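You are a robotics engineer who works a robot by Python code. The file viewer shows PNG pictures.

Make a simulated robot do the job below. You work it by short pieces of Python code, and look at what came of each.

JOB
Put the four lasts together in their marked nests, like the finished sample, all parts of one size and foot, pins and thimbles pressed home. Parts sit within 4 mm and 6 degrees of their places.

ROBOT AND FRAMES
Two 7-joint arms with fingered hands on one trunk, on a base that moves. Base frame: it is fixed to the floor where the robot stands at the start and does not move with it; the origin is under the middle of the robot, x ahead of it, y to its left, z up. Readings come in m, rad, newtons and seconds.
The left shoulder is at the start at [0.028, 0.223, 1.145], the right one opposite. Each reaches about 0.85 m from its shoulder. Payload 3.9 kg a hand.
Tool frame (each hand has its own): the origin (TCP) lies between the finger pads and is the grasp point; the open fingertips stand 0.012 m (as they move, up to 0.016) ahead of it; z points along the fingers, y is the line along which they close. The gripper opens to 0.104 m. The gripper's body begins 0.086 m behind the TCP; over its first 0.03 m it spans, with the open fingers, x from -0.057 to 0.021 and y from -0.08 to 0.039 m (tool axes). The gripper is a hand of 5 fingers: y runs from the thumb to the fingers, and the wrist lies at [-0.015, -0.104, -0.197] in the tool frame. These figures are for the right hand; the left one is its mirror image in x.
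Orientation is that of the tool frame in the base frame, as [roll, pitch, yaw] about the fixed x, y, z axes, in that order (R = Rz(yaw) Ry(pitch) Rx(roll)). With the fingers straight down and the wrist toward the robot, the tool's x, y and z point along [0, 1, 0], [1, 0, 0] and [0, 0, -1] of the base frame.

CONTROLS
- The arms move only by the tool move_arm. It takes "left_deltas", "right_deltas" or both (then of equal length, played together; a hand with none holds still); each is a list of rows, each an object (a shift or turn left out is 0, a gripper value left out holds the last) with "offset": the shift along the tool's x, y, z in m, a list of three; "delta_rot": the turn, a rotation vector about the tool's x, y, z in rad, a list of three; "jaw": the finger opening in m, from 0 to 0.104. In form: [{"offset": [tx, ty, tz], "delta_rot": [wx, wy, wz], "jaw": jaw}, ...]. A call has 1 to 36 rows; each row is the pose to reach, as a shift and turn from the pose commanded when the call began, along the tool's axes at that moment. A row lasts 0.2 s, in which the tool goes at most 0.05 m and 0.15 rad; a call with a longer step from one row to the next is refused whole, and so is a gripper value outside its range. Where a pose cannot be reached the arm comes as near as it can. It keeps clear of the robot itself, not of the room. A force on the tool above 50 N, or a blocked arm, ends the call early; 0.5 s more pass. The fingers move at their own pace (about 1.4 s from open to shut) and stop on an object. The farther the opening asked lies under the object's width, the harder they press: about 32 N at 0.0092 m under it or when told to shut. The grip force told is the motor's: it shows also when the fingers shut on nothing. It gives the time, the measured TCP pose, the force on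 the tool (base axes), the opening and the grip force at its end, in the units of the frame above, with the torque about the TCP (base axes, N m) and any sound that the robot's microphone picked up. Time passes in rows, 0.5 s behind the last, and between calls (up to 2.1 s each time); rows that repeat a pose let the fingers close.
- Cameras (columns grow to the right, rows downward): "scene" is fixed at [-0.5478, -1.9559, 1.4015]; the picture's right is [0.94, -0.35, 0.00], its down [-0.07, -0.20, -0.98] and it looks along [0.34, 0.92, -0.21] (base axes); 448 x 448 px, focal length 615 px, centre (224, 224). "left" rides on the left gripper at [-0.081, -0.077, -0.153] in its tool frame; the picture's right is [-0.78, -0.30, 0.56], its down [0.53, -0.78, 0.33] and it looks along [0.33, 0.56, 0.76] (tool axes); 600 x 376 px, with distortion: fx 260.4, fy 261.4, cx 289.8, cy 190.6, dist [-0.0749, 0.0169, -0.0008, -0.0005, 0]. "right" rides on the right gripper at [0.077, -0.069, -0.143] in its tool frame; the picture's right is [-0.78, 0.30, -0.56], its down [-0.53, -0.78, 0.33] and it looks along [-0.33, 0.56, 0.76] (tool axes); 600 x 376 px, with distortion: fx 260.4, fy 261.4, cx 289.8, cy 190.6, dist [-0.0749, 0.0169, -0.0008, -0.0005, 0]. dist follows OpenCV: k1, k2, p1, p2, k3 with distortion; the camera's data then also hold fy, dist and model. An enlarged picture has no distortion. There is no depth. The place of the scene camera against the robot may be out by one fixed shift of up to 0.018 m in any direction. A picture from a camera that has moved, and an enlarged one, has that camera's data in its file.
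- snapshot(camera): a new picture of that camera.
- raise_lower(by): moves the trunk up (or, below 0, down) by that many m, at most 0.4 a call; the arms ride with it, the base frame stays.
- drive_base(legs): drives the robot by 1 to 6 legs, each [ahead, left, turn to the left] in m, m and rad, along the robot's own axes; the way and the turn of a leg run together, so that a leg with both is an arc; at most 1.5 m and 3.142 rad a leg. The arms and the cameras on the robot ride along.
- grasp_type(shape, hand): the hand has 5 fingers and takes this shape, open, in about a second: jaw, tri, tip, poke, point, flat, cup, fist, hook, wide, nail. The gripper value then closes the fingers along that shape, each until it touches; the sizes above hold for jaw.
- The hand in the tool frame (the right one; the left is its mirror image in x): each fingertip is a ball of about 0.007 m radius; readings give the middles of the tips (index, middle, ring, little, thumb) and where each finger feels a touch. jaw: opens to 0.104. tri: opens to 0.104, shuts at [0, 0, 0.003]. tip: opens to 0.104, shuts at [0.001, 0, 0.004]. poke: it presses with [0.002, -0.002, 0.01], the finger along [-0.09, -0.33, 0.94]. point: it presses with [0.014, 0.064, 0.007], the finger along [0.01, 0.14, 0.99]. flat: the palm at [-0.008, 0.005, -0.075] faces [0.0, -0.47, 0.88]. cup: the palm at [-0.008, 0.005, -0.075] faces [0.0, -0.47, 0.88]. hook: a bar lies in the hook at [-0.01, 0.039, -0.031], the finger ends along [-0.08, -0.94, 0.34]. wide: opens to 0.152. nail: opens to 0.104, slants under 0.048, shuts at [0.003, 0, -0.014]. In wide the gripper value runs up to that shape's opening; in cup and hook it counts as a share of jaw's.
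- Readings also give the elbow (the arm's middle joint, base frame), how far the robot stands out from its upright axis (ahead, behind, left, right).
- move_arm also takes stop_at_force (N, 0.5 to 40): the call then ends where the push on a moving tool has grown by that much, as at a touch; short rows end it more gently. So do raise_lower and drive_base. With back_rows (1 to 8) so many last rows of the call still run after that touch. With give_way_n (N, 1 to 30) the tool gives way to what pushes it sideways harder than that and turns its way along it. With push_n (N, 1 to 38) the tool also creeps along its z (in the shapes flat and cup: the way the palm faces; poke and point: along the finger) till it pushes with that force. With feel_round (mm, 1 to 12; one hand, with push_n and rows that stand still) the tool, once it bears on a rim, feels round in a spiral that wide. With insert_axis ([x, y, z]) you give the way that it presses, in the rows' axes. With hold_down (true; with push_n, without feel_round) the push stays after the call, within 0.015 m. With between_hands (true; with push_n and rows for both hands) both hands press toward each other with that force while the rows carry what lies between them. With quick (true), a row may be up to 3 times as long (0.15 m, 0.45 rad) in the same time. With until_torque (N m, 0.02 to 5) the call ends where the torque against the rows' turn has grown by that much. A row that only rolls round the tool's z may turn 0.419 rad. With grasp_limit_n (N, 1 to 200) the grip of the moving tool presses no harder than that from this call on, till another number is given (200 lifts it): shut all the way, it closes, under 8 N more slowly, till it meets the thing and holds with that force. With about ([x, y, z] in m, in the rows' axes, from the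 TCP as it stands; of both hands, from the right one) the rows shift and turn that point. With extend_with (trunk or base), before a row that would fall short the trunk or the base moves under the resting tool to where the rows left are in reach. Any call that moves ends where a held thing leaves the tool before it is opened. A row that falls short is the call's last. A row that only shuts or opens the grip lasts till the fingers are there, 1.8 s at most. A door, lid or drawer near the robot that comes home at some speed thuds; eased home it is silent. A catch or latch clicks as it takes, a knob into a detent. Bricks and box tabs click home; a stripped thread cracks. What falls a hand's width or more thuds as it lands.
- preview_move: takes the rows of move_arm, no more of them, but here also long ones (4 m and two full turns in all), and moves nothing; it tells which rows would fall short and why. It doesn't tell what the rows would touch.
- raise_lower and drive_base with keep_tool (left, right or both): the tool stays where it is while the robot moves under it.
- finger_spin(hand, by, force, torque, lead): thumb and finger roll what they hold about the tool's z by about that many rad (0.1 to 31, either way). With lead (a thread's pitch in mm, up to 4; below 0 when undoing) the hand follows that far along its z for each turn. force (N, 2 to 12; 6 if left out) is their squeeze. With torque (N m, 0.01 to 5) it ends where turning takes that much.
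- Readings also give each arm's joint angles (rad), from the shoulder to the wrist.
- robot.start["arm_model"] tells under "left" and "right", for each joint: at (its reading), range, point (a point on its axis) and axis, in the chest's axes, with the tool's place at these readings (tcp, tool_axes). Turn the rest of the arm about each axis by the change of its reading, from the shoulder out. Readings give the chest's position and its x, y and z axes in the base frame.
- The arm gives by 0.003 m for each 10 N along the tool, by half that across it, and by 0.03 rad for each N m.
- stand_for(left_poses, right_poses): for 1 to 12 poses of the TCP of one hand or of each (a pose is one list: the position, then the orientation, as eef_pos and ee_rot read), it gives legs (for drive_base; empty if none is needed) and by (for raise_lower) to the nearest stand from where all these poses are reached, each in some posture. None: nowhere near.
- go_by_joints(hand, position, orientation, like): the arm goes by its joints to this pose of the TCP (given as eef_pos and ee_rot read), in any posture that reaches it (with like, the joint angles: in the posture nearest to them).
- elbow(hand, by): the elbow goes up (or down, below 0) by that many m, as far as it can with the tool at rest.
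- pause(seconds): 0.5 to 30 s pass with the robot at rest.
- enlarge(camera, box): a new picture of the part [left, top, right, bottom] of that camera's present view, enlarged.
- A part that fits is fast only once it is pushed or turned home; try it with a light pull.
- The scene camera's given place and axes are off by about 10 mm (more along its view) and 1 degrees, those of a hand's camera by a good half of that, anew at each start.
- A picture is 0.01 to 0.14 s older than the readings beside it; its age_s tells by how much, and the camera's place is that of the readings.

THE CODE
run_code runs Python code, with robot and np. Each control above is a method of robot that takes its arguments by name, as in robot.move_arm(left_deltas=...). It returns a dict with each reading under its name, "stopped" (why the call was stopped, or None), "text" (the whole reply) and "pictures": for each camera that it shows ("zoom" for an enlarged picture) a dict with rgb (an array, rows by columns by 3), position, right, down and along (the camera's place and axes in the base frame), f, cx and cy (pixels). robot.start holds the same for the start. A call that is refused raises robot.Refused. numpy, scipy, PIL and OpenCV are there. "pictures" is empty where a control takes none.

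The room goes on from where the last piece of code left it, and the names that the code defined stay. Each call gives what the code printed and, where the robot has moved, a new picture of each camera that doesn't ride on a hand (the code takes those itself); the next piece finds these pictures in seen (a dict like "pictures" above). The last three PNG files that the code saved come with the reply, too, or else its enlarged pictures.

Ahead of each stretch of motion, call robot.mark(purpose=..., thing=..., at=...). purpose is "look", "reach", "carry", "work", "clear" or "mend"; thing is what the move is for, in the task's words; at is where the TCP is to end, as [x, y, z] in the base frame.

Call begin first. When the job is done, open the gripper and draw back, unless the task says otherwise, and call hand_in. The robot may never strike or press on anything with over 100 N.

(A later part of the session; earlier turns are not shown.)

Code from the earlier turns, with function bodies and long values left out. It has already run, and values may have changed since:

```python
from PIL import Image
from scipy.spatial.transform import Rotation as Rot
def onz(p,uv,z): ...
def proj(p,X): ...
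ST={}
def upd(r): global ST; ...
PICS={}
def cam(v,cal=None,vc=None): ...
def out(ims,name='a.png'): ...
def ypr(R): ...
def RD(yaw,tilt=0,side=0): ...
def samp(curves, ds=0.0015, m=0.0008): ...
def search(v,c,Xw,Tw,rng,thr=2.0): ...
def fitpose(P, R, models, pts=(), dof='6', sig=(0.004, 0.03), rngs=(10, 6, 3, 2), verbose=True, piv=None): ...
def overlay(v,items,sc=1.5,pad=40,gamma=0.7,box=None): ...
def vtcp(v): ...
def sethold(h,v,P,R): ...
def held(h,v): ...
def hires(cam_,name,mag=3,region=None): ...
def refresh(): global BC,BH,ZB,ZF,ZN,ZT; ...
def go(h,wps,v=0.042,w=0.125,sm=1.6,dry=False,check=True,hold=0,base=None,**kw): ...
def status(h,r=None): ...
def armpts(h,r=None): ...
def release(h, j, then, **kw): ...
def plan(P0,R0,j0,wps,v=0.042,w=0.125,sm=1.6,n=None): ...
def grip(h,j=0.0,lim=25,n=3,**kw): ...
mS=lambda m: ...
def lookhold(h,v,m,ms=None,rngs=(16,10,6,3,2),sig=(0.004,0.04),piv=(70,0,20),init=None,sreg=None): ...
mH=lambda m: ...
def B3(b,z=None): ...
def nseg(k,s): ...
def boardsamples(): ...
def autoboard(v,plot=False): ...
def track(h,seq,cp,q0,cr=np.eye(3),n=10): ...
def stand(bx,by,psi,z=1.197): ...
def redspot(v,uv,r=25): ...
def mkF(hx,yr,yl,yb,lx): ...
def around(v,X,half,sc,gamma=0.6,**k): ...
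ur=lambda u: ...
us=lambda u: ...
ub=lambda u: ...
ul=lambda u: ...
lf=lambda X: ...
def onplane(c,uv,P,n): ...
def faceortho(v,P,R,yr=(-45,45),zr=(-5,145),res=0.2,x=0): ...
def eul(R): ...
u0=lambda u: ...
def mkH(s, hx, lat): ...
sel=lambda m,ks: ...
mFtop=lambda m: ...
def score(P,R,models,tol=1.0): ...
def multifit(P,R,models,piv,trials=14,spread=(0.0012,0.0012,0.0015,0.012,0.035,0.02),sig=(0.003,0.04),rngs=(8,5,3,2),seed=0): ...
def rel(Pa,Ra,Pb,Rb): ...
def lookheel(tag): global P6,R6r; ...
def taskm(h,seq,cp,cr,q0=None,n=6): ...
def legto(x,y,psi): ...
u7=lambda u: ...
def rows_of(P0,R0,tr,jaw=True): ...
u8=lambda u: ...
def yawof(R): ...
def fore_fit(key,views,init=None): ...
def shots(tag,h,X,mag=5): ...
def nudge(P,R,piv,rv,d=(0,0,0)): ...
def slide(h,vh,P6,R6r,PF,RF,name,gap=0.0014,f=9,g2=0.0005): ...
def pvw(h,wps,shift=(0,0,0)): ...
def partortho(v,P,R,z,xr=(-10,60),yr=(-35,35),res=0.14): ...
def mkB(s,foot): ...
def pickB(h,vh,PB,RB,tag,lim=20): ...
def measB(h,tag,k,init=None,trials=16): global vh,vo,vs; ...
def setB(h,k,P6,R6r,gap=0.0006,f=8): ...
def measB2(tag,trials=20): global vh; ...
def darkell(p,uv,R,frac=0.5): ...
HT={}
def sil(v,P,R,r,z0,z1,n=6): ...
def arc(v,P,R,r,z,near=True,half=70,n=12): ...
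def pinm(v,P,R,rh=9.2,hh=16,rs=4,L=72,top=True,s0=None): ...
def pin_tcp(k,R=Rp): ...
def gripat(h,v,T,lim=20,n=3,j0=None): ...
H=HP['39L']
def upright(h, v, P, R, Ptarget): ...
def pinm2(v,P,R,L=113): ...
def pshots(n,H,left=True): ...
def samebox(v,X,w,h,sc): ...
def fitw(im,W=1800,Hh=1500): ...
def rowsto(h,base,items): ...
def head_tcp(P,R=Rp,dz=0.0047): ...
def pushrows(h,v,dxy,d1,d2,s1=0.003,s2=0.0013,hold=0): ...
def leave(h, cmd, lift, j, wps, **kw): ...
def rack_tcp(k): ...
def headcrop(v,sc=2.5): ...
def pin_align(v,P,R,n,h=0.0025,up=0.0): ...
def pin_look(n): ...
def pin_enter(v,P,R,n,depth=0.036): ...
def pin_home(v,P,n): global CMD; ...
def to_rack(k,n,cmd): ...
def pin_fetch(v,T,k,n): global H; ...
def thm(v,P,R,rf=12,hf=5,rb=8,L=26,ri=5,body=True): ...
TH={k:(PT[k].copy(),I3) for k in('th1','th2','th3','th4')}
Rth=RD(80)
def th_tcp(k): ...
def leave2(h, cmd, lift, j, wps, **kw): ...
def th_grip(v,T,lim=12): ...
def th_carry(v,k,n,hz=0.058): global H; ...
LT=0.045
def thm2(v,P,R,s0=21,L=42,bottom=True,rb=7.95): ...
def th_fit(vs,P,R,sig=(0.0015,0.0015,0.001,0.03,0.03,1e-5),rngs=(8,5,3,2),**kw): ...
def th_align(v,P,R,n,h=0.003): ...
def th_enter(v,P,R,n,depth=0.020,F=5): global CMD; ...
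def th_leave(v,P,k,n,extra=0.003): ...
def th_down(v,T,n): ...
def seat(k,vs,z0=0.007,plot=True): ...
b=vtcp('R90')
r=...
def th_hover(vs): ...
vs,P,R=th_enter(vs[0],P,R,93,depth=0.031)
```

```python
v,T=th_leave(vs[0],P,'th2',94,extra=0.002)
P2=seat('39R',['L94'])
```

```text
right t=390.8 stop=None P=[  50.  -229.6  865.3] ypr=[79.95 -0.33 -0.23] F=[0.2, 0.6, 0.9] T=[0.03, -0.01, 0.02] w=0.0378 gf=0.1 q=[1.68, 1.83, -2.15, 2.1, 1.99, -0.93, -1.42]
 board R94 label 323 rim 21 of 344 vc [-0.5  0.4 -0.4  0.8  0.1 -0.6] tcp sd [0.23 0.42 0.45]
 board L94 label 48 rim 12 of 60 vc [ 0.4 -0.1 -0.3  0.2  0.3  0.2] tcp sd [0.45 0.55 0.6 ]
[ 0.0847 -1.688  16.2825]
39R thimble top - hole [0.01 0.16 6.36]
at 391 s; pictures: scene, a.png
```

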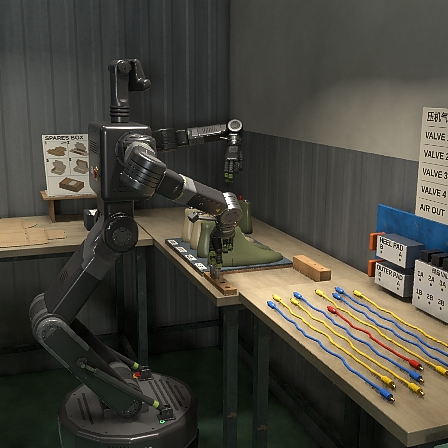

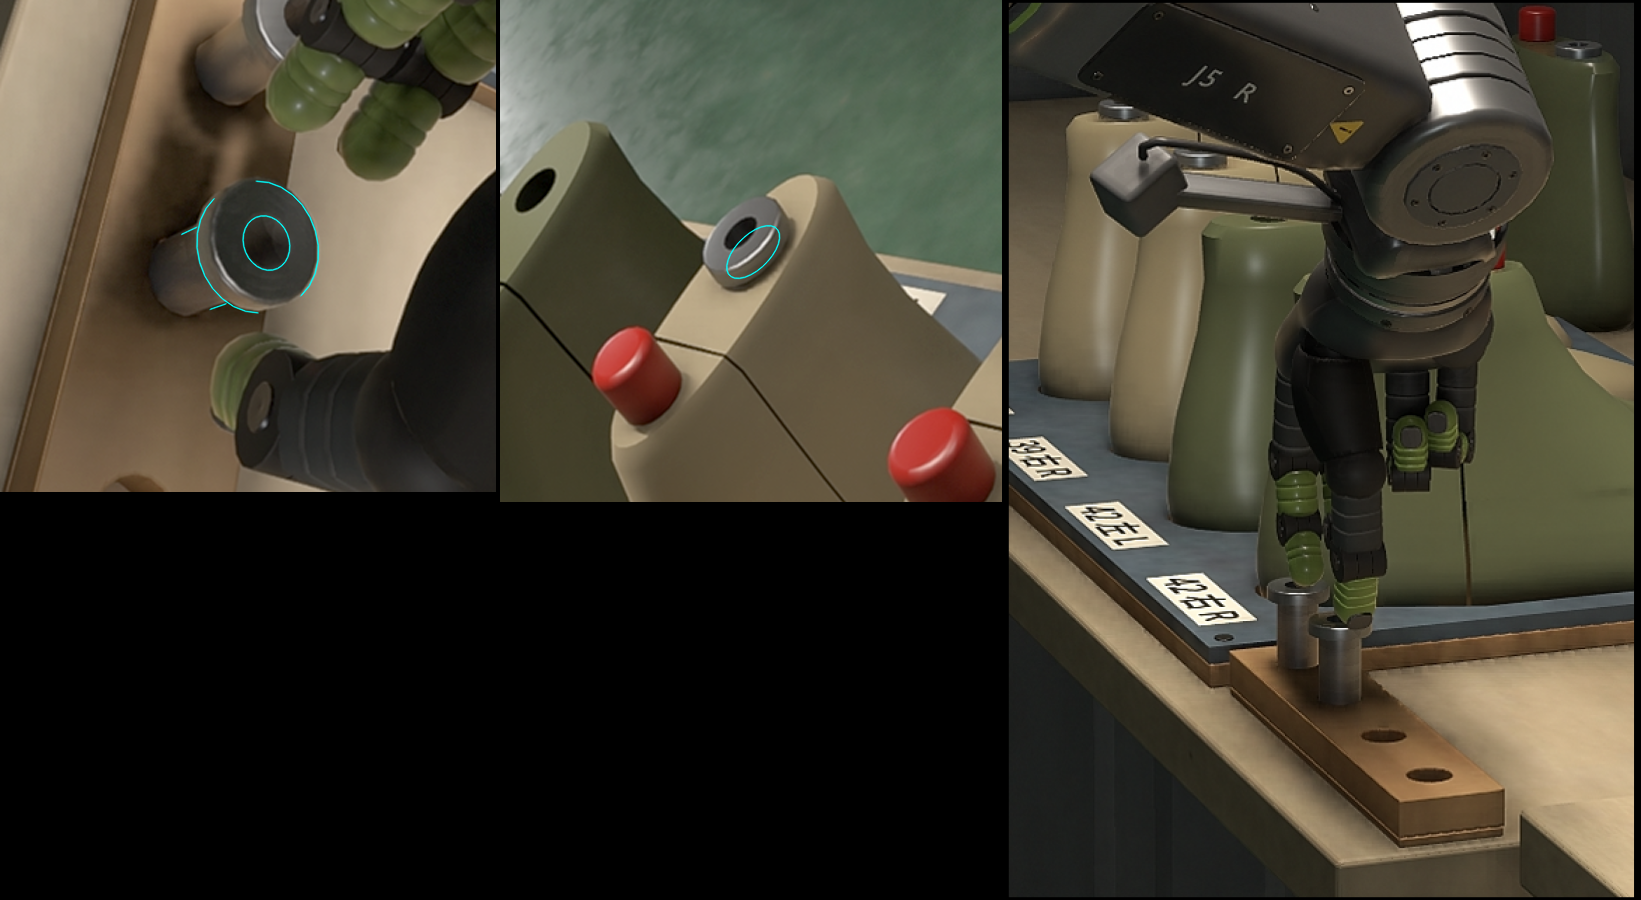

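```python
def th_take(v,T,k,n):
    v=th_down(v,T,n)
    r=gripat('right',v,T+[0.0003,0.0012,-0.0008],lim=11,n=4)
    vr,s='R%d'%(n+1),'S%d'%(n+1)
    hires('right',vr); autoboard(vr); hires('scene',s,6,[192,245,242,292]); print((vtcp(vr)[0]-T)*1000)
    P,R=TH[k]
    P,R=fitpose(P,R,{vr:thm2(vr,P,R,L=20,bottom=False),s:sil(s,P,R,7.9,-16,-28)},sig=(0.002,0.002,0.0006,0.05,0.05,1e-5),rngs=(12,8,5,3,2)); sethold('right',vr,P,R)
    out([overlay(vr,[(P,R,thm(vr,P,R,rb=7.8))],2.2,pad=100),overlay(s,[(P,R,thm(s,P,R,rb=7.8))],4,pad=45)])
    return vr
v=th_take(v,T,'th2',95)
```

```text
right t=391.9 stop=None P=[  50.4 -229.   850.3] ypr=[79.98  0.16 -0.15] F=[-0.7, 0.0, -0.2] T=[-0.03, -0.04, 0.01] w=0.0378 gf=0.1 q=[1.63, 1.78, -2.17, 2.08, 2.0, -0.86, -1.44]
 board R95 label 290 rim 11 of 301 vc [-0.3 -0.2 -0.3  0.5  0.1  0.2] tcp sd [0.23 0.43 0.44]
[ 0.4561 -0.5613  1.4116]
corr [0.5 1.7 2.2]
right t=394.1 stop=None P=[  50.8 -228.   848.3] ypr=[80.    0.14 -0.24] F=[0.3, -0.2, -0.3] T=[0.05, -0.04, -0.03] w=0.0168 gf=8.0 q=[1.62, 1.78, -2.18, 2.08, 2.0, -0.85, -1.44]
   right_mean force: [0.05, 0.25, 0.18] | right_touch: [[0.006, 0.0071, 0.0027], [-0.0081, 0.0083, 0.0035], -, -, [-0.0006, -0.0128, 0.0022]]
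   tips [[7.6, 11.2, 4.3], [-8.3, 13.3, 4.0], [-25.0, -7.5, -60.9], [-35.5, -7.5, -67.2], [0.9, -18.8, 3.1]]
 board R96 label 286 rim 11 of 298 vc [-0.7 -0.3  0.   0.1 -0.1  0.5] tcp sd [0.23 0.43 0.43]
[ 0.6719  0.5211 -1.0402]
 pose [  51.6 -230.3  848.2] rpy [2.79 1.81 0.04] sd [0.32 0.25 0.51] [1.51 0.8  0.  ]
   R96 0:24/28(-0.3) 1:11/11(0.1) 2:8/11(-0.3)
   S96 0:5/5(-0.1) 1:5/5(-0.4)
 hold [-1.9 -2.1 -0.2]
at 394 s; pictures: scene, a.png
```

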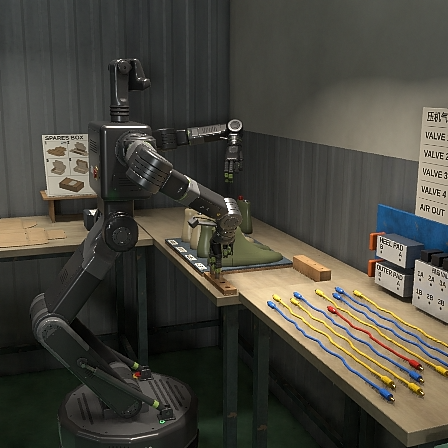

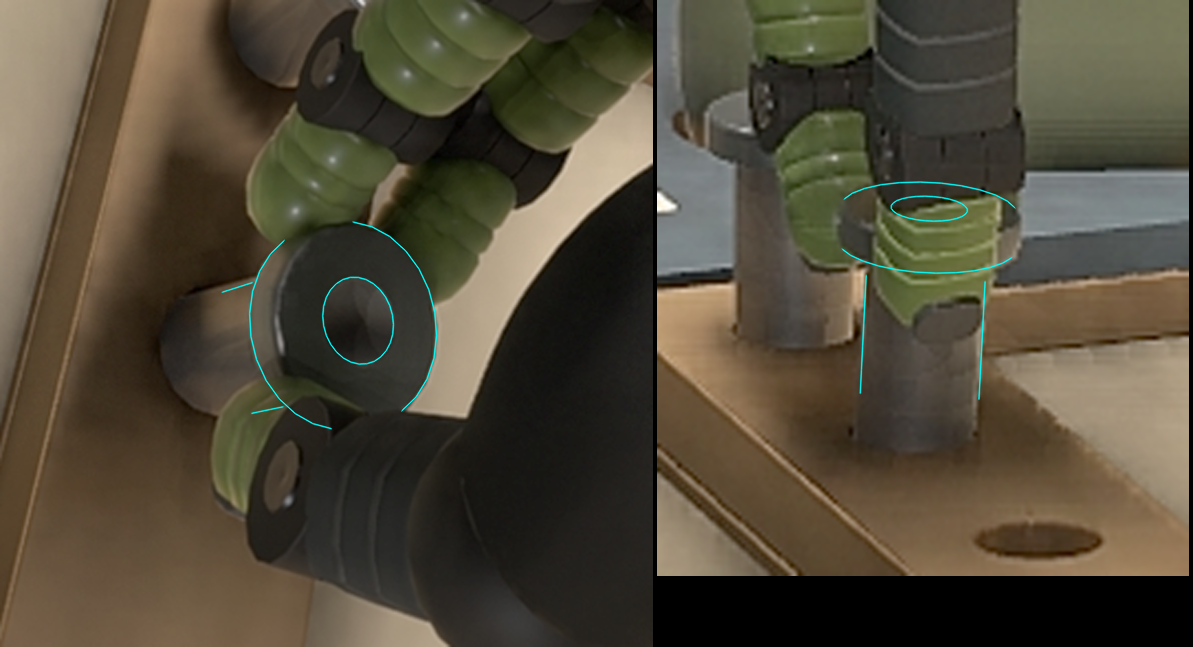

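```python
for k in ('42L','42R'):
    for vv in ('L94','R81'):
        try:
            u=proj(cam(vv),HT[k])[0]; a,e,_=darkell(PICS[vv],u,45 if vv[0]=='R' else 28); print(k,vv,((onz(cam(vv),a,0.9438)-HT[k])*1000).round(2),e.round(1))
        except Exception as ex: print(ex)
vs=th_carry(v,'42L',97,hz=0.055)
P,R=th_hover(vs)
```

```text
42L L94 [ 0.06  0.43 -0.05] [15.8 36.7]
42L R81 [-0.36  0.21 -0.05] [45.2 66.6]
42R L94 [ 0.08  0.33 -0.1 ] [11.8 31. ]
42R R81 [-0.43  0.28 -0.1 ] [67.3 71.6]
right t=398.2 stop=None P=[109.3  28.4 998.7] ypr=[79.93  0.13  0.38] F=[0.4, 0.5, -1.0] T=[0.01, 0.0, -0.01] w=0.0157 gf=7.6 q=[1.72, 1.06, -1.77, 2.42, 1.6, -0.82, -0.06]
   right_touch: [[0.0055, 0.0063, 0.0029], [-0.0079, 0.0086, 0.0042], -, -, [-0.0009, -0.0125, 0.003]]
   err mm [-0.  -0.9 -0.2] deg [-0.07  0.39 -0.07]
 board R97 label 353 rim 66 of 422 vc [-0.3 -0.2 -0.4  0.4 -0.1 -0.1] tcp sd [0.21 0.19 0.32]
 board L97 label 49 rim 31 of 81 vc [ 0.2 -0.2 -0.3  0.2  0.2 -0.1] tcp sd [0.44 0.45 0.57]
[np.float64(1.55), np.float64(1.73)]
 pose [ 113.1   31.  1004.2] rpy [-3.12  9.95 -0.26] sd [0.33 0.33 0.47] [0.55 0.6  0.  ]
   R97 0:8/28(-0.2) 1:2/11(-0.6) 2:3/11(0.0) 3:6/10(0.0) 4:6/10(-0.1) 5:2/7(-0.2)
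   S97 0:10/10(0.0) 1:10/10(0.1) 2:0/7(0.0)
   L97 0:9/10(-0.5) 1:10/10(0.4) 2:1/7(1.0)
tip [-5.0875 -0.6967 16.1422] top [ 2.689   1.716  60.3995]
 hold [-3.7  3.3 -5.3]
axis in tool [-8.8453  4.638 ]
at 398 s; pictures: scene, a.png
```

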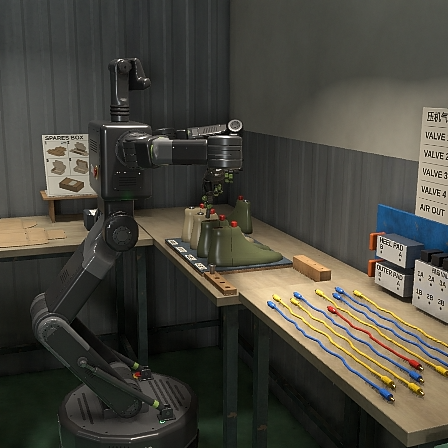

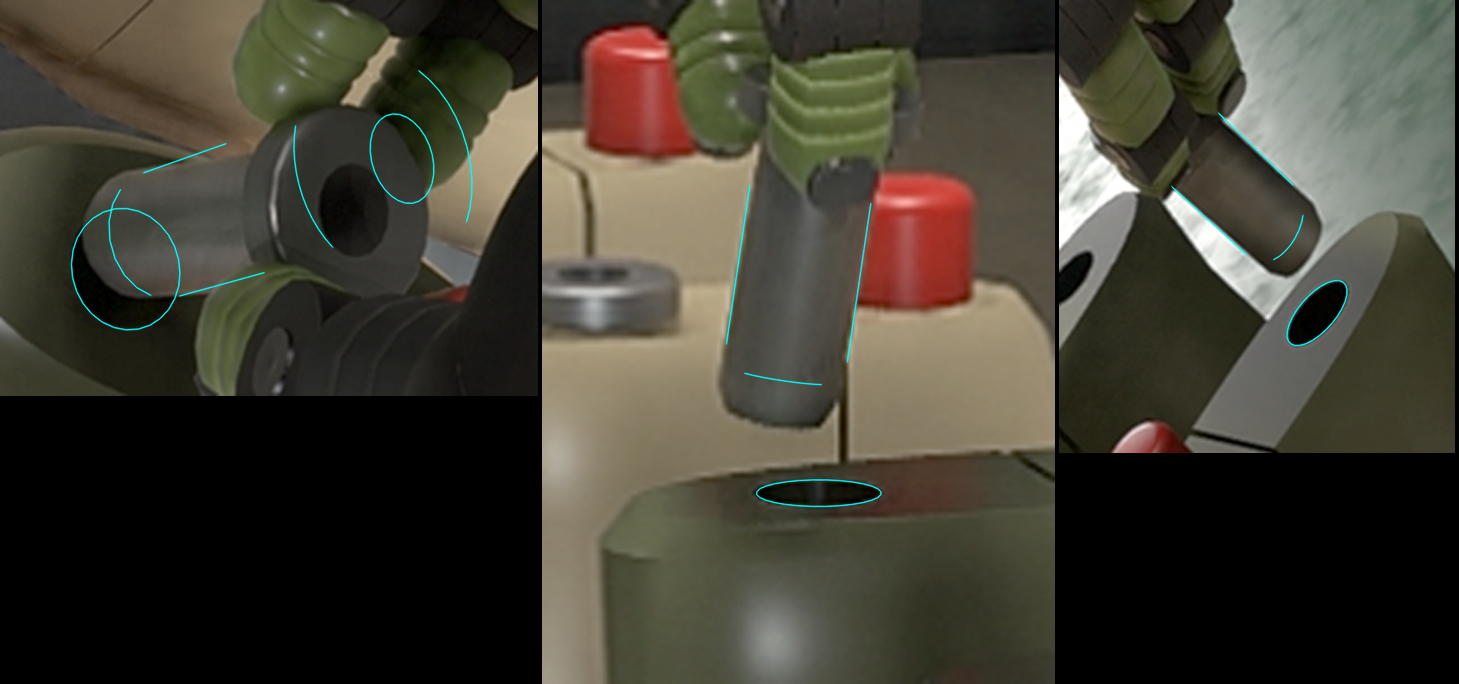

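```python
Pt,Rt=vtcp(vs[0]); P=Pt+Rt@np.array((-0.002,-0.002,0.0005)); R=Rot.from_rotvec(np.radians([7,10,0])).as_matrix()
for it in range(2): P,R=th_fit(vs,P,R,sig=(0.002,0.002,0.001,0.06,0.06,1e-5),rngs=(10,6,4,3,2) if it==0 else (4,3,2),s0=16)
print(ST['right_fingertips'])
```

```text
pose [111.   25.4 999. ] rpy [5.65 8.33 0.39] sd [0.14 0.14 0.18] [0.31 0.34 0.  ]
   R97 0:28/28(-0.3) 1:11/11(0.2) 2:9/11(-0.3) 3:10/10(0.1) 4:9/10(-0.4) 5:5/7(0.1)
   S97 0:12/14(0.1) 1:14/14(-0.0) 2:7/7(-0.0)
   L97 0:13/14(-0.5) 1:14/14(0.4) 2:7/7(0.1)
tip [-5.8698  0.5291 10.8528] top [ 0.6509 -3.8598 55.161 ]
 hold [-2.7 -2.5 -0.1]
axis in tool [-8.7823 -4.1685]
 pose [111.   25.4 999. ] rpy [5.7  8.27 0.4 ] sd [0.14 0.14 0.18] [0.31 0.33 0.  ]
   R97 0:28/28(-0.3) 1:11/11(0.1) 2:9/11(-0.3) 3:10/10(0.1) 4:9/10(-0.4) 5:5/7(0.0)
   S97 0:12/14(0.1) 1:14/14(-0.0) 2:7/7(-0.1)
   L97 0:13/14(-0.5) 1:14/14(0.4) 2:7/7(0.0)
tip [-5.8402  0.5525 10.887 ] top [ 0.6304 -3.8746 55.1988]
 hold [-2.7 -2.5 -0.1]
axis in tool [-8.728  -4.2275]
[[0.0091, 0.0104, 0.0037], [-0.0083, 0.0133, 0.004], [-0.025, -0.0032, -0.0663], [-0.0374, -0.0056, -0.0713], [0.0004, -0.0182, 0.0032]]
at 398 s; pictures: a.png
```

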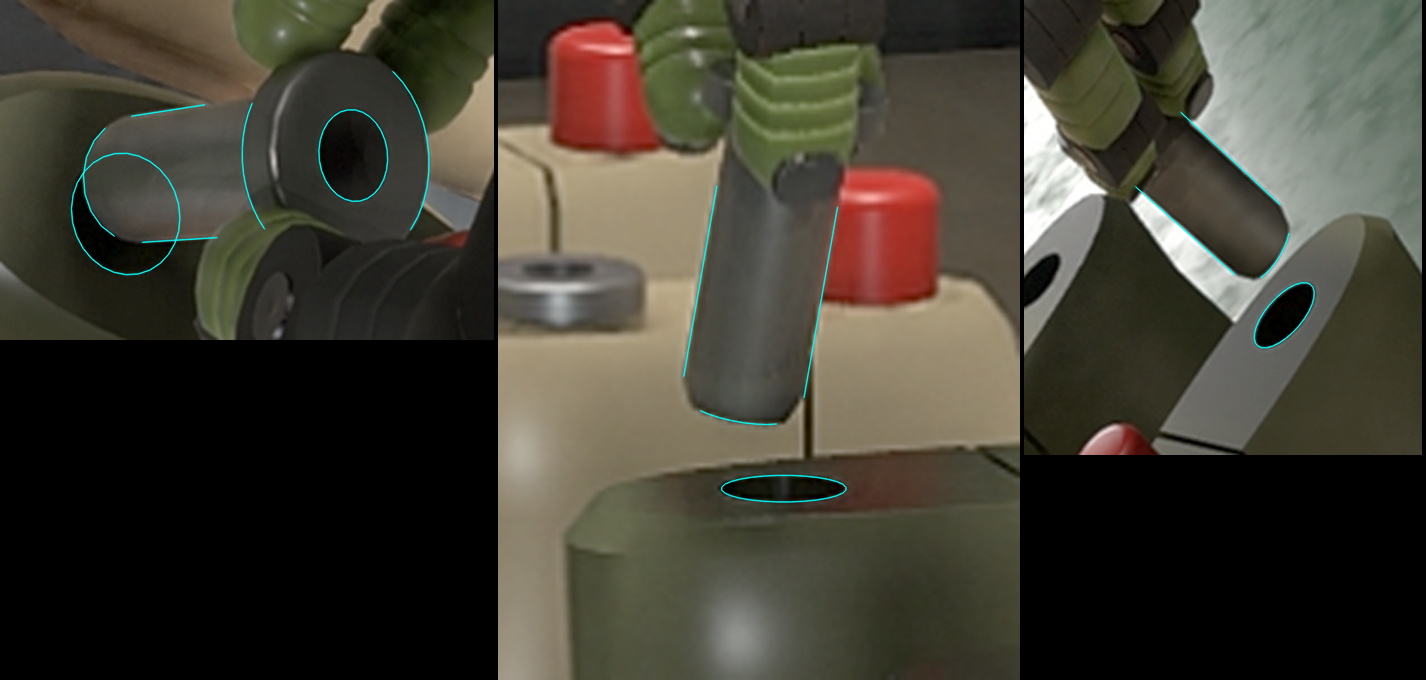

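```python
print(robot.start['arm_model']['right']['range'])
def th_align(v,P,R,n,h=0.003,dyaw=0):
    Pg=H+[0,0,LT+h]; T,Rt=upright('right',v,P,R,Pg); Y=Rot.from_euler('z',dyaw,degrees=True).as_matrix(); T=Pg+Y@(T-Pg); Rt=Y@Rt
    print(pvw('right',[(T,Rt),(T-[0,0,0.036],Rt)]))
    robot.mark(purpose='carry',thing='thimble',at=T.tolist())
    go('right',[(T,Rt,None,0.007)],base=v,sm=0.7,w=0.06)
    vs=pshots(n,H); P,R=held('right',vs[0]); P,R=th_fit(vs,P,R,s0=16); return vs,P,R
vs,P,R=th_align(vs[0],P,R,98,dyaw=10)
```

```text
[[-1.15192, 2.96706], [-0.40143, 2.56563], [-2.56563, 2.56563], [0.03491, 2.51327], [-2.86234, 2.86234], [-2.00713, 2.00713], [-3.00197, 3.00197]]
every row is in reach
right t=399.7 stop=None P=[108.9  32.7 991.5] ypr=[89.36  4.09 -8.64] F=[0.4, 0.0, -0.8] T=[0.01, 0.0, 0.0] w=0.0163 gf=6.8 q=[1.73, 0.99, -1.78, 2.46, 1.46, -0.87, -0.12]
   right_touch: [[0.006, 0.006, 0.0027], [-0.0085, 0.008, 0.0037], -, -, [-0.0011, -0.013, 0.0029]]
   err mm [1.1 1.  0.4] deg [ 0.13  0.14 -0.25]
 board R98 label 376 rim 76 of 455 vc [-0.5 -0.2  0.4  1.2 -0.7 -1.8] tcp sd [0.2  0.18 0.23]
 board L98 label 49 rim 31 of 80 vc [ 0.2 -0.2 -0.3  0.2  0.2 -0.2] tcp sd [0.44 0.45 0.57]
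 pose [111.1  30.8 991.5] rpy [0.5  0.29 9.87] sd [0.2  0.17 0.24] [0.39 0.43 0.  ]
   R98 0:28/28(-0.3) 1:11/11(0.1) 2:7/11(-0.6) 3:10/10(0.1) 4:10/10(-0.3) 5:1/7(0.4)
   S98 0:14/14(-0.1) 1:14/14(0.1) 2:7/7(-0.4)
   L98 0:14/14(-0.4) 1:14/14(0.5) 2:2/7(-0.0)
tip [0.4344 1.8385 2.6923] top [ 0.7283  1.4904 47.69  ]
 hold [-2.7 -2.4 -0. ]
axis in tool [-8.9838 -4.5521]
at 400 s; pictures: scene, a.png
```

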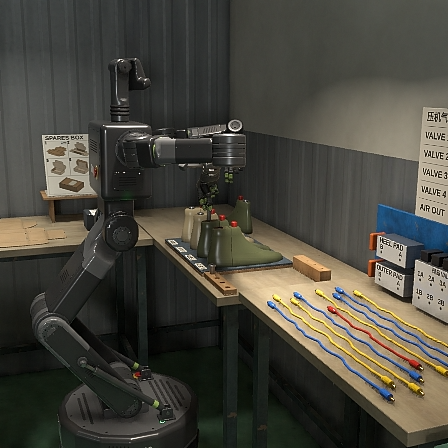

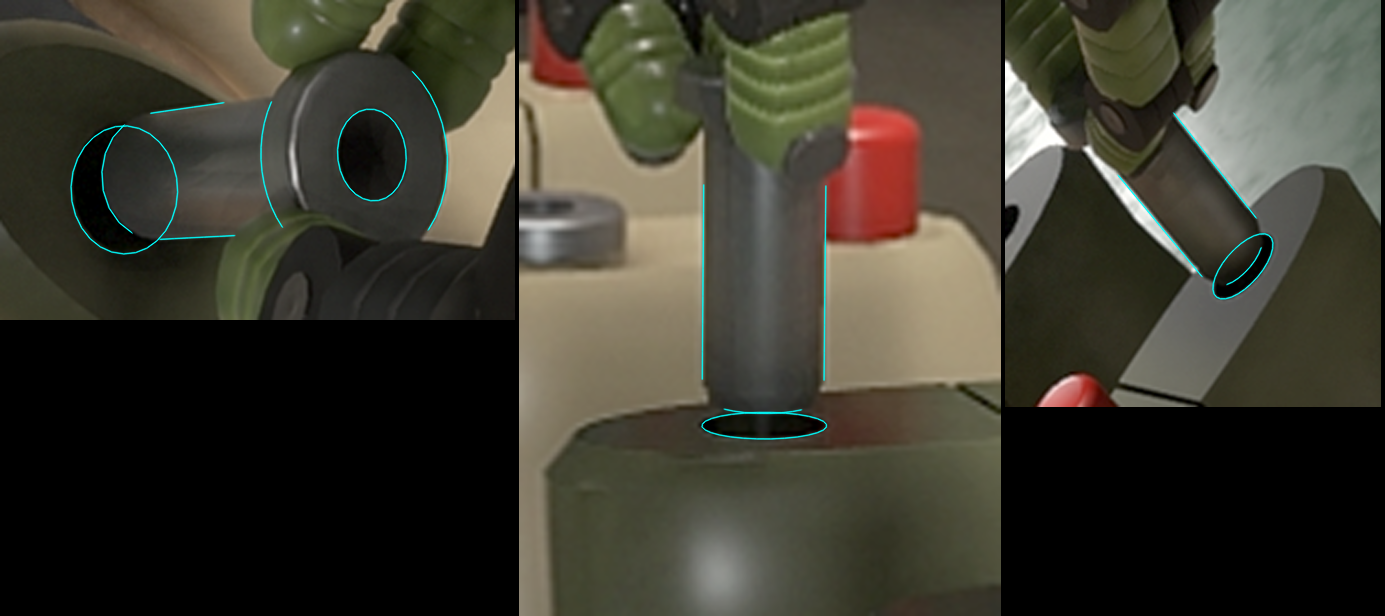

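```python
H=HT['42L']+[-0.0001,0.0003,0]
vs,P,R=th_enter(vs[0],P,R,99,depth=0.029)
```

```text
right t=402.2 stop=None P=[108.2  31.7 959.7] ypr=[89.47  4.77 -9.26] F=[0.3, 0.1, -0.1] T=[0.04, 0.0, -0.01] w=0.0163 gf=7.6 q=[1.64, 0.98, -1.84, 2.45, 1.3, -0.83, -0.08]
   right_touch: [[0.0063, 0.0051, 0.0017], [-0.0087, 0.008, 0.0038], -, -, [-0.0004, -0.0134, 0.0036]]
[[0.0091, 0.0104, 0.0037], [-0.0083, 0.0133, 0.004], [-0.025, -0.0032, -0.0663], [-0.0374, -0.0056, -0.0713], [0.0004, -0.0182, 0.0032]]
 board R99 label 376 rim 81 of 459 vc [-1.  -0.5 -0.5 -0.5 -0.5  0.6] tcp sd [0.17 0.15 0.22]
 board L99 label 49 rim 31 of 80 vc [ 0.2 -0.2 -0.3  0.2  0.2 -0.2] tcp sd [0.44 0.45 0.57]
top [-0.609  -0.4415 16.2777] depth 28.72232547300964
at 402 s; pictures: scene, a.png
```

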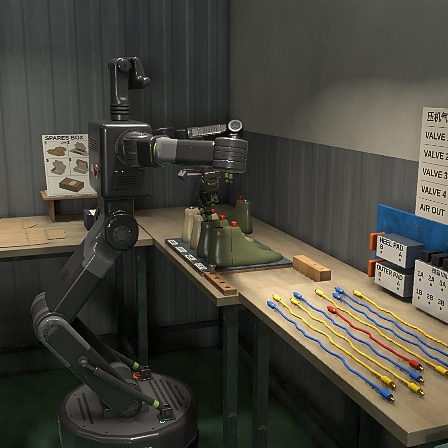

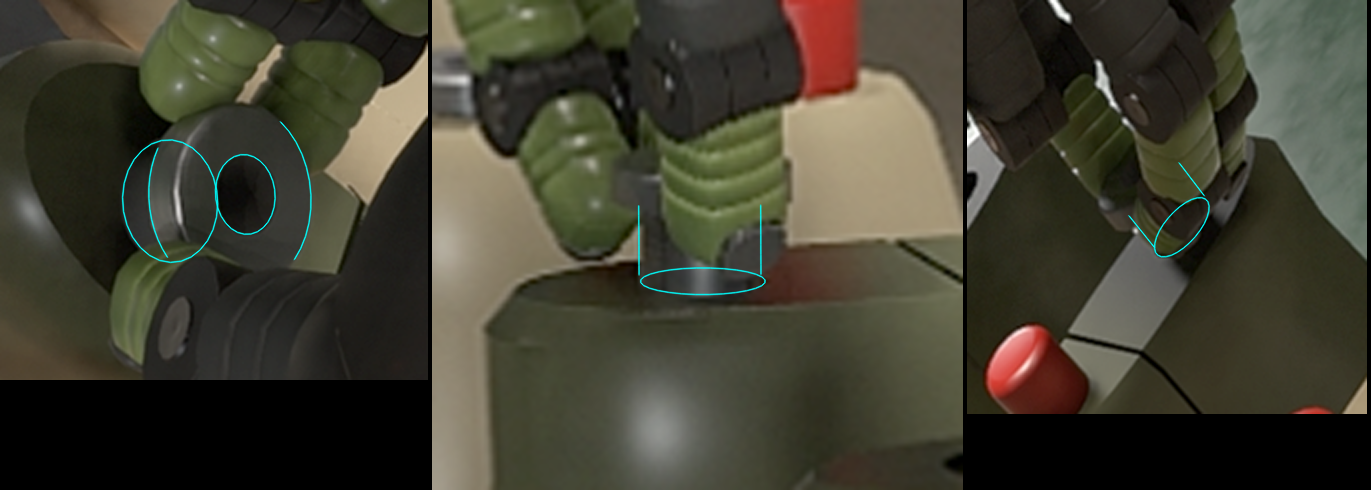

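```python
v,T=th_leave(vs[0],P,'th1',100,extra=0.0005)
P3=seat('42L',['L100'])
Image.fromarray(fitw(PICS[v]['rgb'],1500)).save('b.png')
```

```text
right t=407.6 stop=None P=[  51.8 -181.3  865.8] ypr=[80.26 -0.18 -0.26] F=[0.3, -0.4, -0.1] T=[-0.02, -0.04, 0.02] w=0.0369 gf=0.1 q=[1.48, 1.71, -2.04, 2.21, 1.91, -0.75, -1.25]
 board R100 label 365 rim 19 of 384 vc [-0.1 -0.  -0.  -0.1  0.3  0.4] tcp sd [0.2  0.33 0.41]
 board L100 label 48 rim 12 of 60 vc [ 0.1 -0.2 -0.3  0.1  0.1 -0.3] tcp sd [0.45 0.55 0.59]
[ 2.3147 -0.8626 16.7603]
42L thimble top - hole [0.12 0.12 6.1 ]
at 408 s; pictures: scene, a.png, b.png
```

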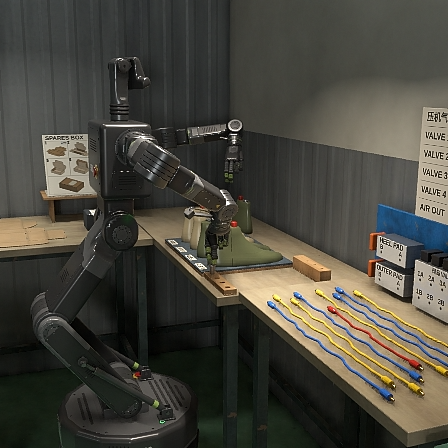

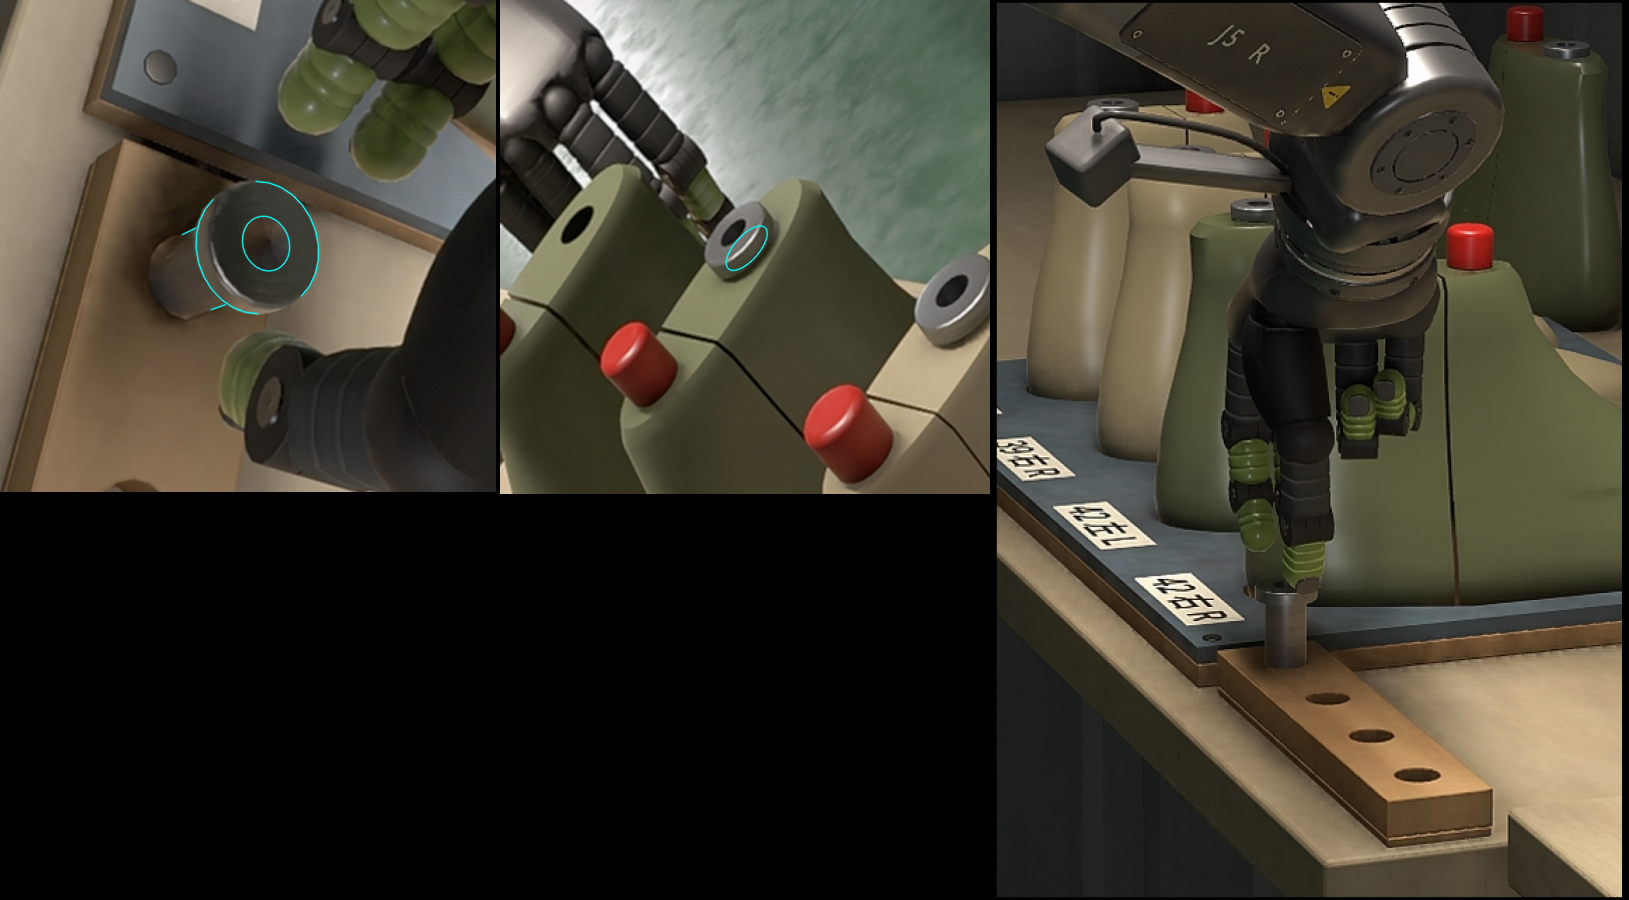

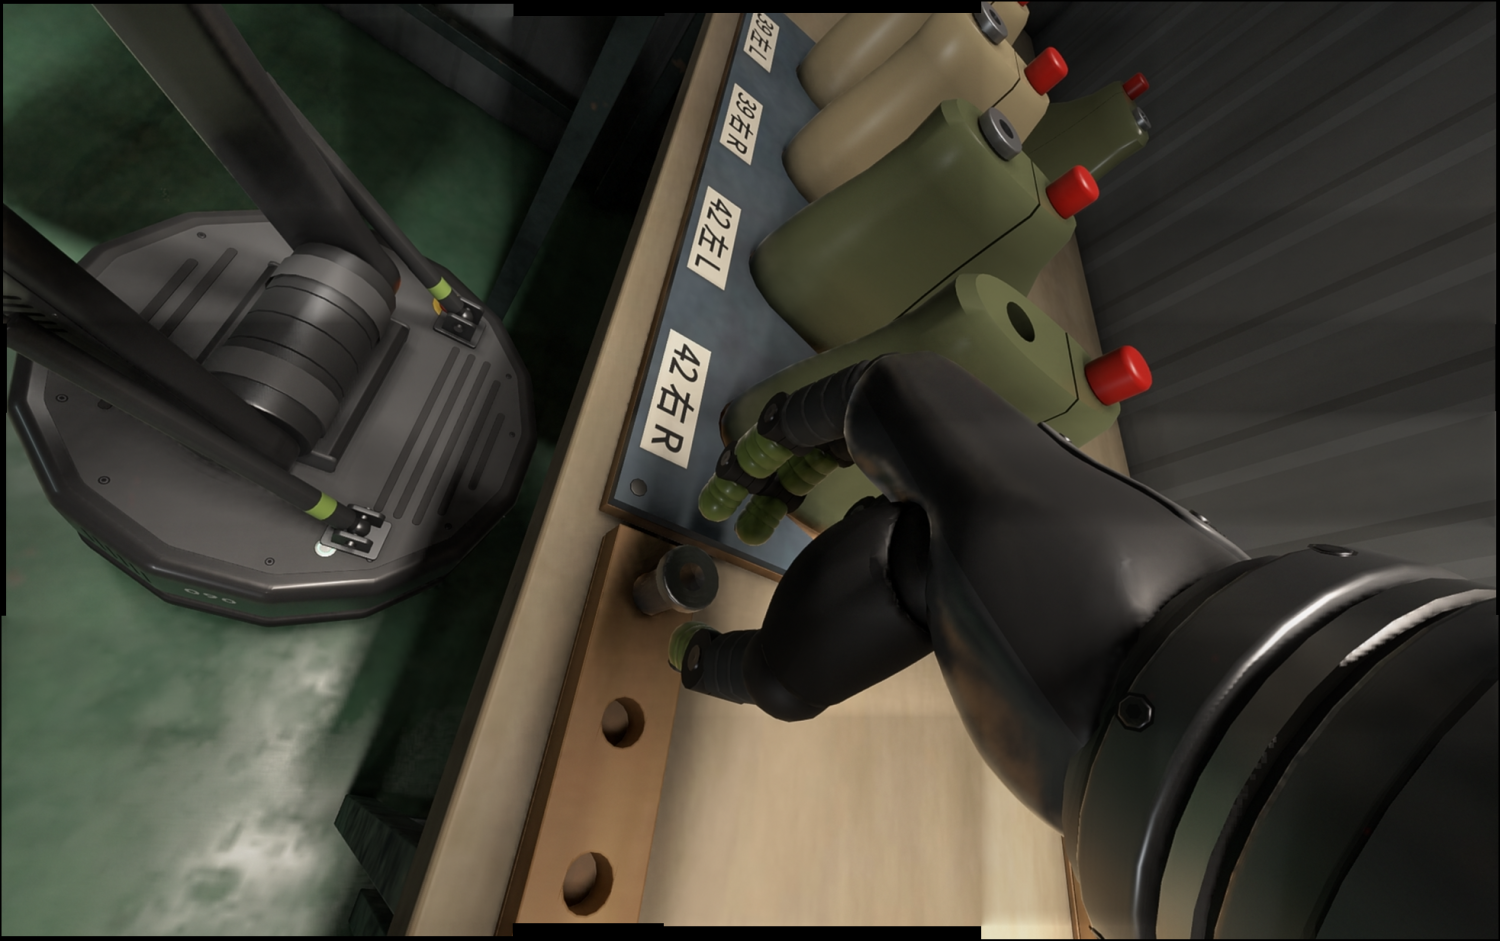

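```python
v=th_take(v,T+[0,0,0.0003],'th1',101)
```

```text
right t=408.6 stop=None P=[  49.1 -180.2  849.9] ypr=[79.77 -0.3   0.29] F=[-0.3, 0.0, -0.2] T=[0.0, -0.01, 0.0] w=0.0369 gf=0.1 q=[1.45, 1.69, -2.08, 2.19, 1.91, -0.7, -1.28]
 board R101 label 345 rim 20 of 365 vc [-0.4 -0.1 -0.5  0.3  0.3  0.4] tcp sd [0.21 0.35 0.4 ]
[-0.9774  0.0409  0.871 ]
corr [-1.1  1.4  1.7]
right t=410.9 stop=None P=[  49.8 -179.8  848.9] ypr=[79.68 -0.27  0.25] F=[-0.2, 0.2, -1.1] T=[-0.03, 0.05, 0.02] w=0.0177 gf=8.2 q=[1.45, 1.68, -2.08, 2.18, 1.91, -0.69, -1.27]
   right_mean force: [-0.02, -0.09, -0.01] | right_touch: [[0.0056, 0.0077, 0.0029], [-0.0078, 0.0093, 0.0032], -, -, [-0.0015, -0.0113, 0.0029]]
   tips [[7.9, 12.8, 4.2], [-9.1, 13.5, 3.4], [-25.0, -7.0, -61.1], [-35.4, -8.4, -66.6], [0.4, -16.9, 3.3]]
 board R102 label 337 rim 17 of 354 vc [ 0.   0.3  0.   0.2  0.1 -0.4] tcp sd [0.2  0.34 0.4 ]
[ 0.4807  0.4035 -0.4914]
 pose [  50.8 -180.9  848. ] rpy [ 1.16  0.01 -0.  ] sd [0.31 0.26 0.52] [1.67 0.81 0.  ]
   R102 0:20/28(-0.5) 1:9/11(0.3) 2:10/11(-0.3)
   S102 0:5/5(-0.0) 1:5/5(0.0)
 hold [-1.1 -0.7  0.8]
at 411 s; pictures: scene, a.png
```

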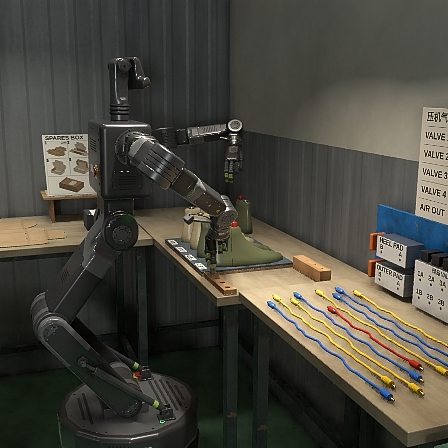

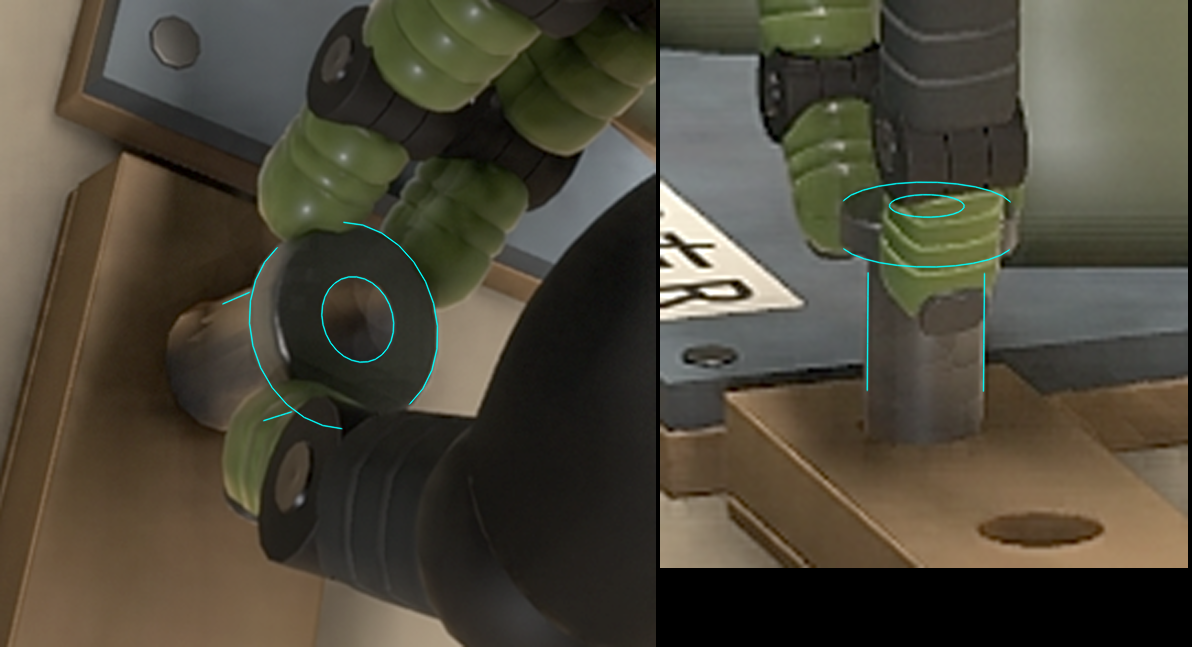

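```python
def th_hover(vs):
    Pt,Rt=vtcp(vs[0]); res=[]
    for off,rv in(((-0.002,-0.001,0.0005),(0,0,0)),((-0.002,-0.002,0.0),(4,6,0)),((-0.002,0,0.0),(-4,5,0)),((-0.001,-0.001,0.0),(2,-6,0)),((-0.003,0.002,-0.0085),(-2,6,0))):
        P=Pt+Rt@np.array(off); R=Rot.from_rotvec(np.radians(rv)).as_matrix()
        for it in range(2): P,R=fitpose(P,R,{v:thm2(v,P,R,s0=16 if off[2]>-0.004 else 21) for v in vs},sig=(0.002,0.002,0.001,0.06,0.06,1e-5),rngs=(12,8,5,3,2) if it==0 else (5,3,2),verbose=False)
        sc=0
        for v in vs:
            X,Tn,W,ID=samp(thm2(v,P,R)); q,nn,ok=search(v,cam(v),P+X@R.T,Tn@R.T,2); e=((proj(cam(v),P+X@R.T)-q)*nn).sum(1); sc+=(ok&(np.abs(e)<1)).mean()
        res.append((sc,P,R))
    print([round(float(x[0]),2) for x in res]); sc,P,R=max(res,key=lambda x:x[0])
    return th_fit(vs,P,R,rngs=(3,2))
HT['42R']=HT['42R']+[-0.0002,0.0003,0]
vs=th_carry(v,'42R',103,hz=0.055)
P,R=th_hover(vs)
```

```text
right t=413.7 stop=None P=[ 111.6  -82.4 1000.7] ypr=[80.22  0.32  0.01] F=[-0.6, -0.7, 0.2] T=[0.01, 0.0, -0.01] w=0.0163 gf=10.6 q=[1.59, 1.44, -1.64, 2.35, 1.87, -0.97, -0.61]
   right_touch: [[0.0064, 0.0077, 0.0041], [-0.0077, 0.0092, 0.0031], -, -, [-0.0012, -0.0118, 0.003]]
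   err mm [0.8 0.9 1.8] deg [-0.31  0.06  0.22]
 board R103 label 376 rim 70 of 446 vc [-1.5 -0.2  0.8  0.1 -0.8 -0.3] tcp sd [0.21 0.17 0.36]
 board L103 label 49 rim 30 of 82 vc [ 0.2 -0.1 -0.4  0.1  0.1 -0.6] tcp sd [0.44 0.46 0.58]
[2.79, 2.81, 2.79, 2.81, 1.68]
 pose [111.9 -83.1 998.5] rpy [0.12 0.17 0.  ] sd [0.16 0.15 0.21] [0.32 0.31 0.  ]
   R103 0:28/28(-0.3) 1:7/11(0.2) 2:6/11(-0.3) 3:8/10(0.1) 4:10/10(-0.3) 5:6/7(-0.3)
   S103 0:10/10(0.1) 1:10/10(0.5) 2:6/7(0.6)
   L103 0:10/10(-0.4) 1:10/10(0.4) 2:7/7(0.0)
tip [-0.1052  0.2153  9.6487] top [ 0.0315  0.1205 54.6484]
 hold [-1.4 -0.8  0.7]
axis in tool [-0.1558 -0.4284]
at 414 s; pictures: scene, a.png
```

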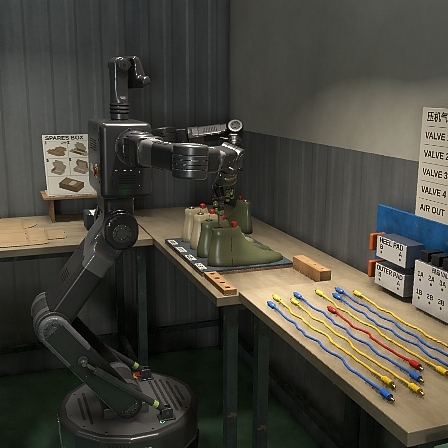

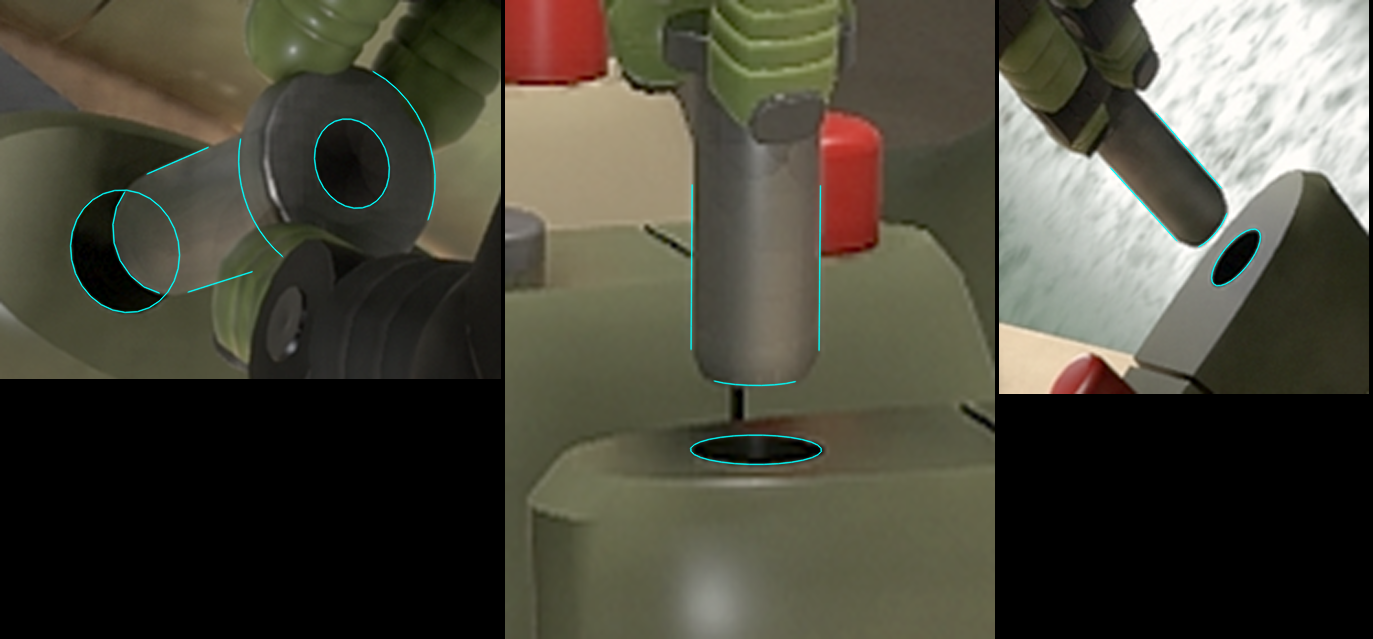

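```python
vs,P,R=th_enter(vs[0],P,R,104,depth=0.032)
fd=np.array([-0.09,-0.33,0.94]); fd/=np.linalg.norm(fd)
def Rpoke(yaw,frac=1.0):
    R0=RD(yaw); a=R0@fd; w=np.cross(a,[0,0,-1.]); return Rot.from_rotvec(w/np.linalg.norm(w)*np.arcsin(np.linalg.norm(w))*frac).as_matrix()@R0
for yaw in (80,90,100):
    Rk=Rpoke(yaw); w=[(H+[0,0,0.06],Rth)]
    for k in ('42R','42L','39R','39L'):
        X=HT[k]+[0,0,0.005]-Rk@np.array([0.002,-0.002,0.01]); w+=[(X+[0,0,0.03],Rk),(X-[0,0,0.012],Rk),(X+[0,0,0.03],Rk)]
    print(yaw,ypr(Rk).round(1),(Rk@np.array([-0.015,-0.104,-0.197])).round(3),pvw('right',w))
```

```text
right t=417.5 stop=None P=[109.7 -82.8 956.4] ypr=[80.2   0.3  -0.12] F=[1.8, 0.0, -1.2] T=[0.0, 0.01, -0.02] w=0.0176 gf=10.8 q=[1.48, 1.43, -1.7, 2.33, 1.77, -0.86, -0.64]
   right_touch: [[0.0058, 0.0074, 0.0026], [-0.0081, 0.0105, 0.0038], -, -, [-0.0025, -0.0107, 0.002]]
[[0.0088, 0.0119, 0.0023], [-0.0084, 0.0137, 0.004], [-0.0246, -0.0046, -0.0664], [-0.0371, -0.0054, -0.0693], [-0.0011, -0.0165, 0.0021]]
 board R104 label 376 rim 68 of 444 vc [-0.3 -0.3 -0.1  0.6  0.3  0.3] tcp sd [0.17 0.14 0.33]
 board L104 label 48 rim 33 of 81 vc [ 0.8  0.  -0.7  0.5  0.8  0.1] tcp sd [0.44 0.45 0.58]
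top [-1.2962 -0.3515 11.8457] depth 33.15434350628306
80 [ 79.1 -19.2   5.4] [ 0.002 -0.166  0.149] every row is in reach
90 [ 89.1 -19.2   5.4] [ 0.031 -0.163  0.149] every row is in reach
100 [ 99.1 -19.2   5.4] [ 0.059 -0.155  0.149] every row is in reach
at 418 s; pictures: scene, a.png
```

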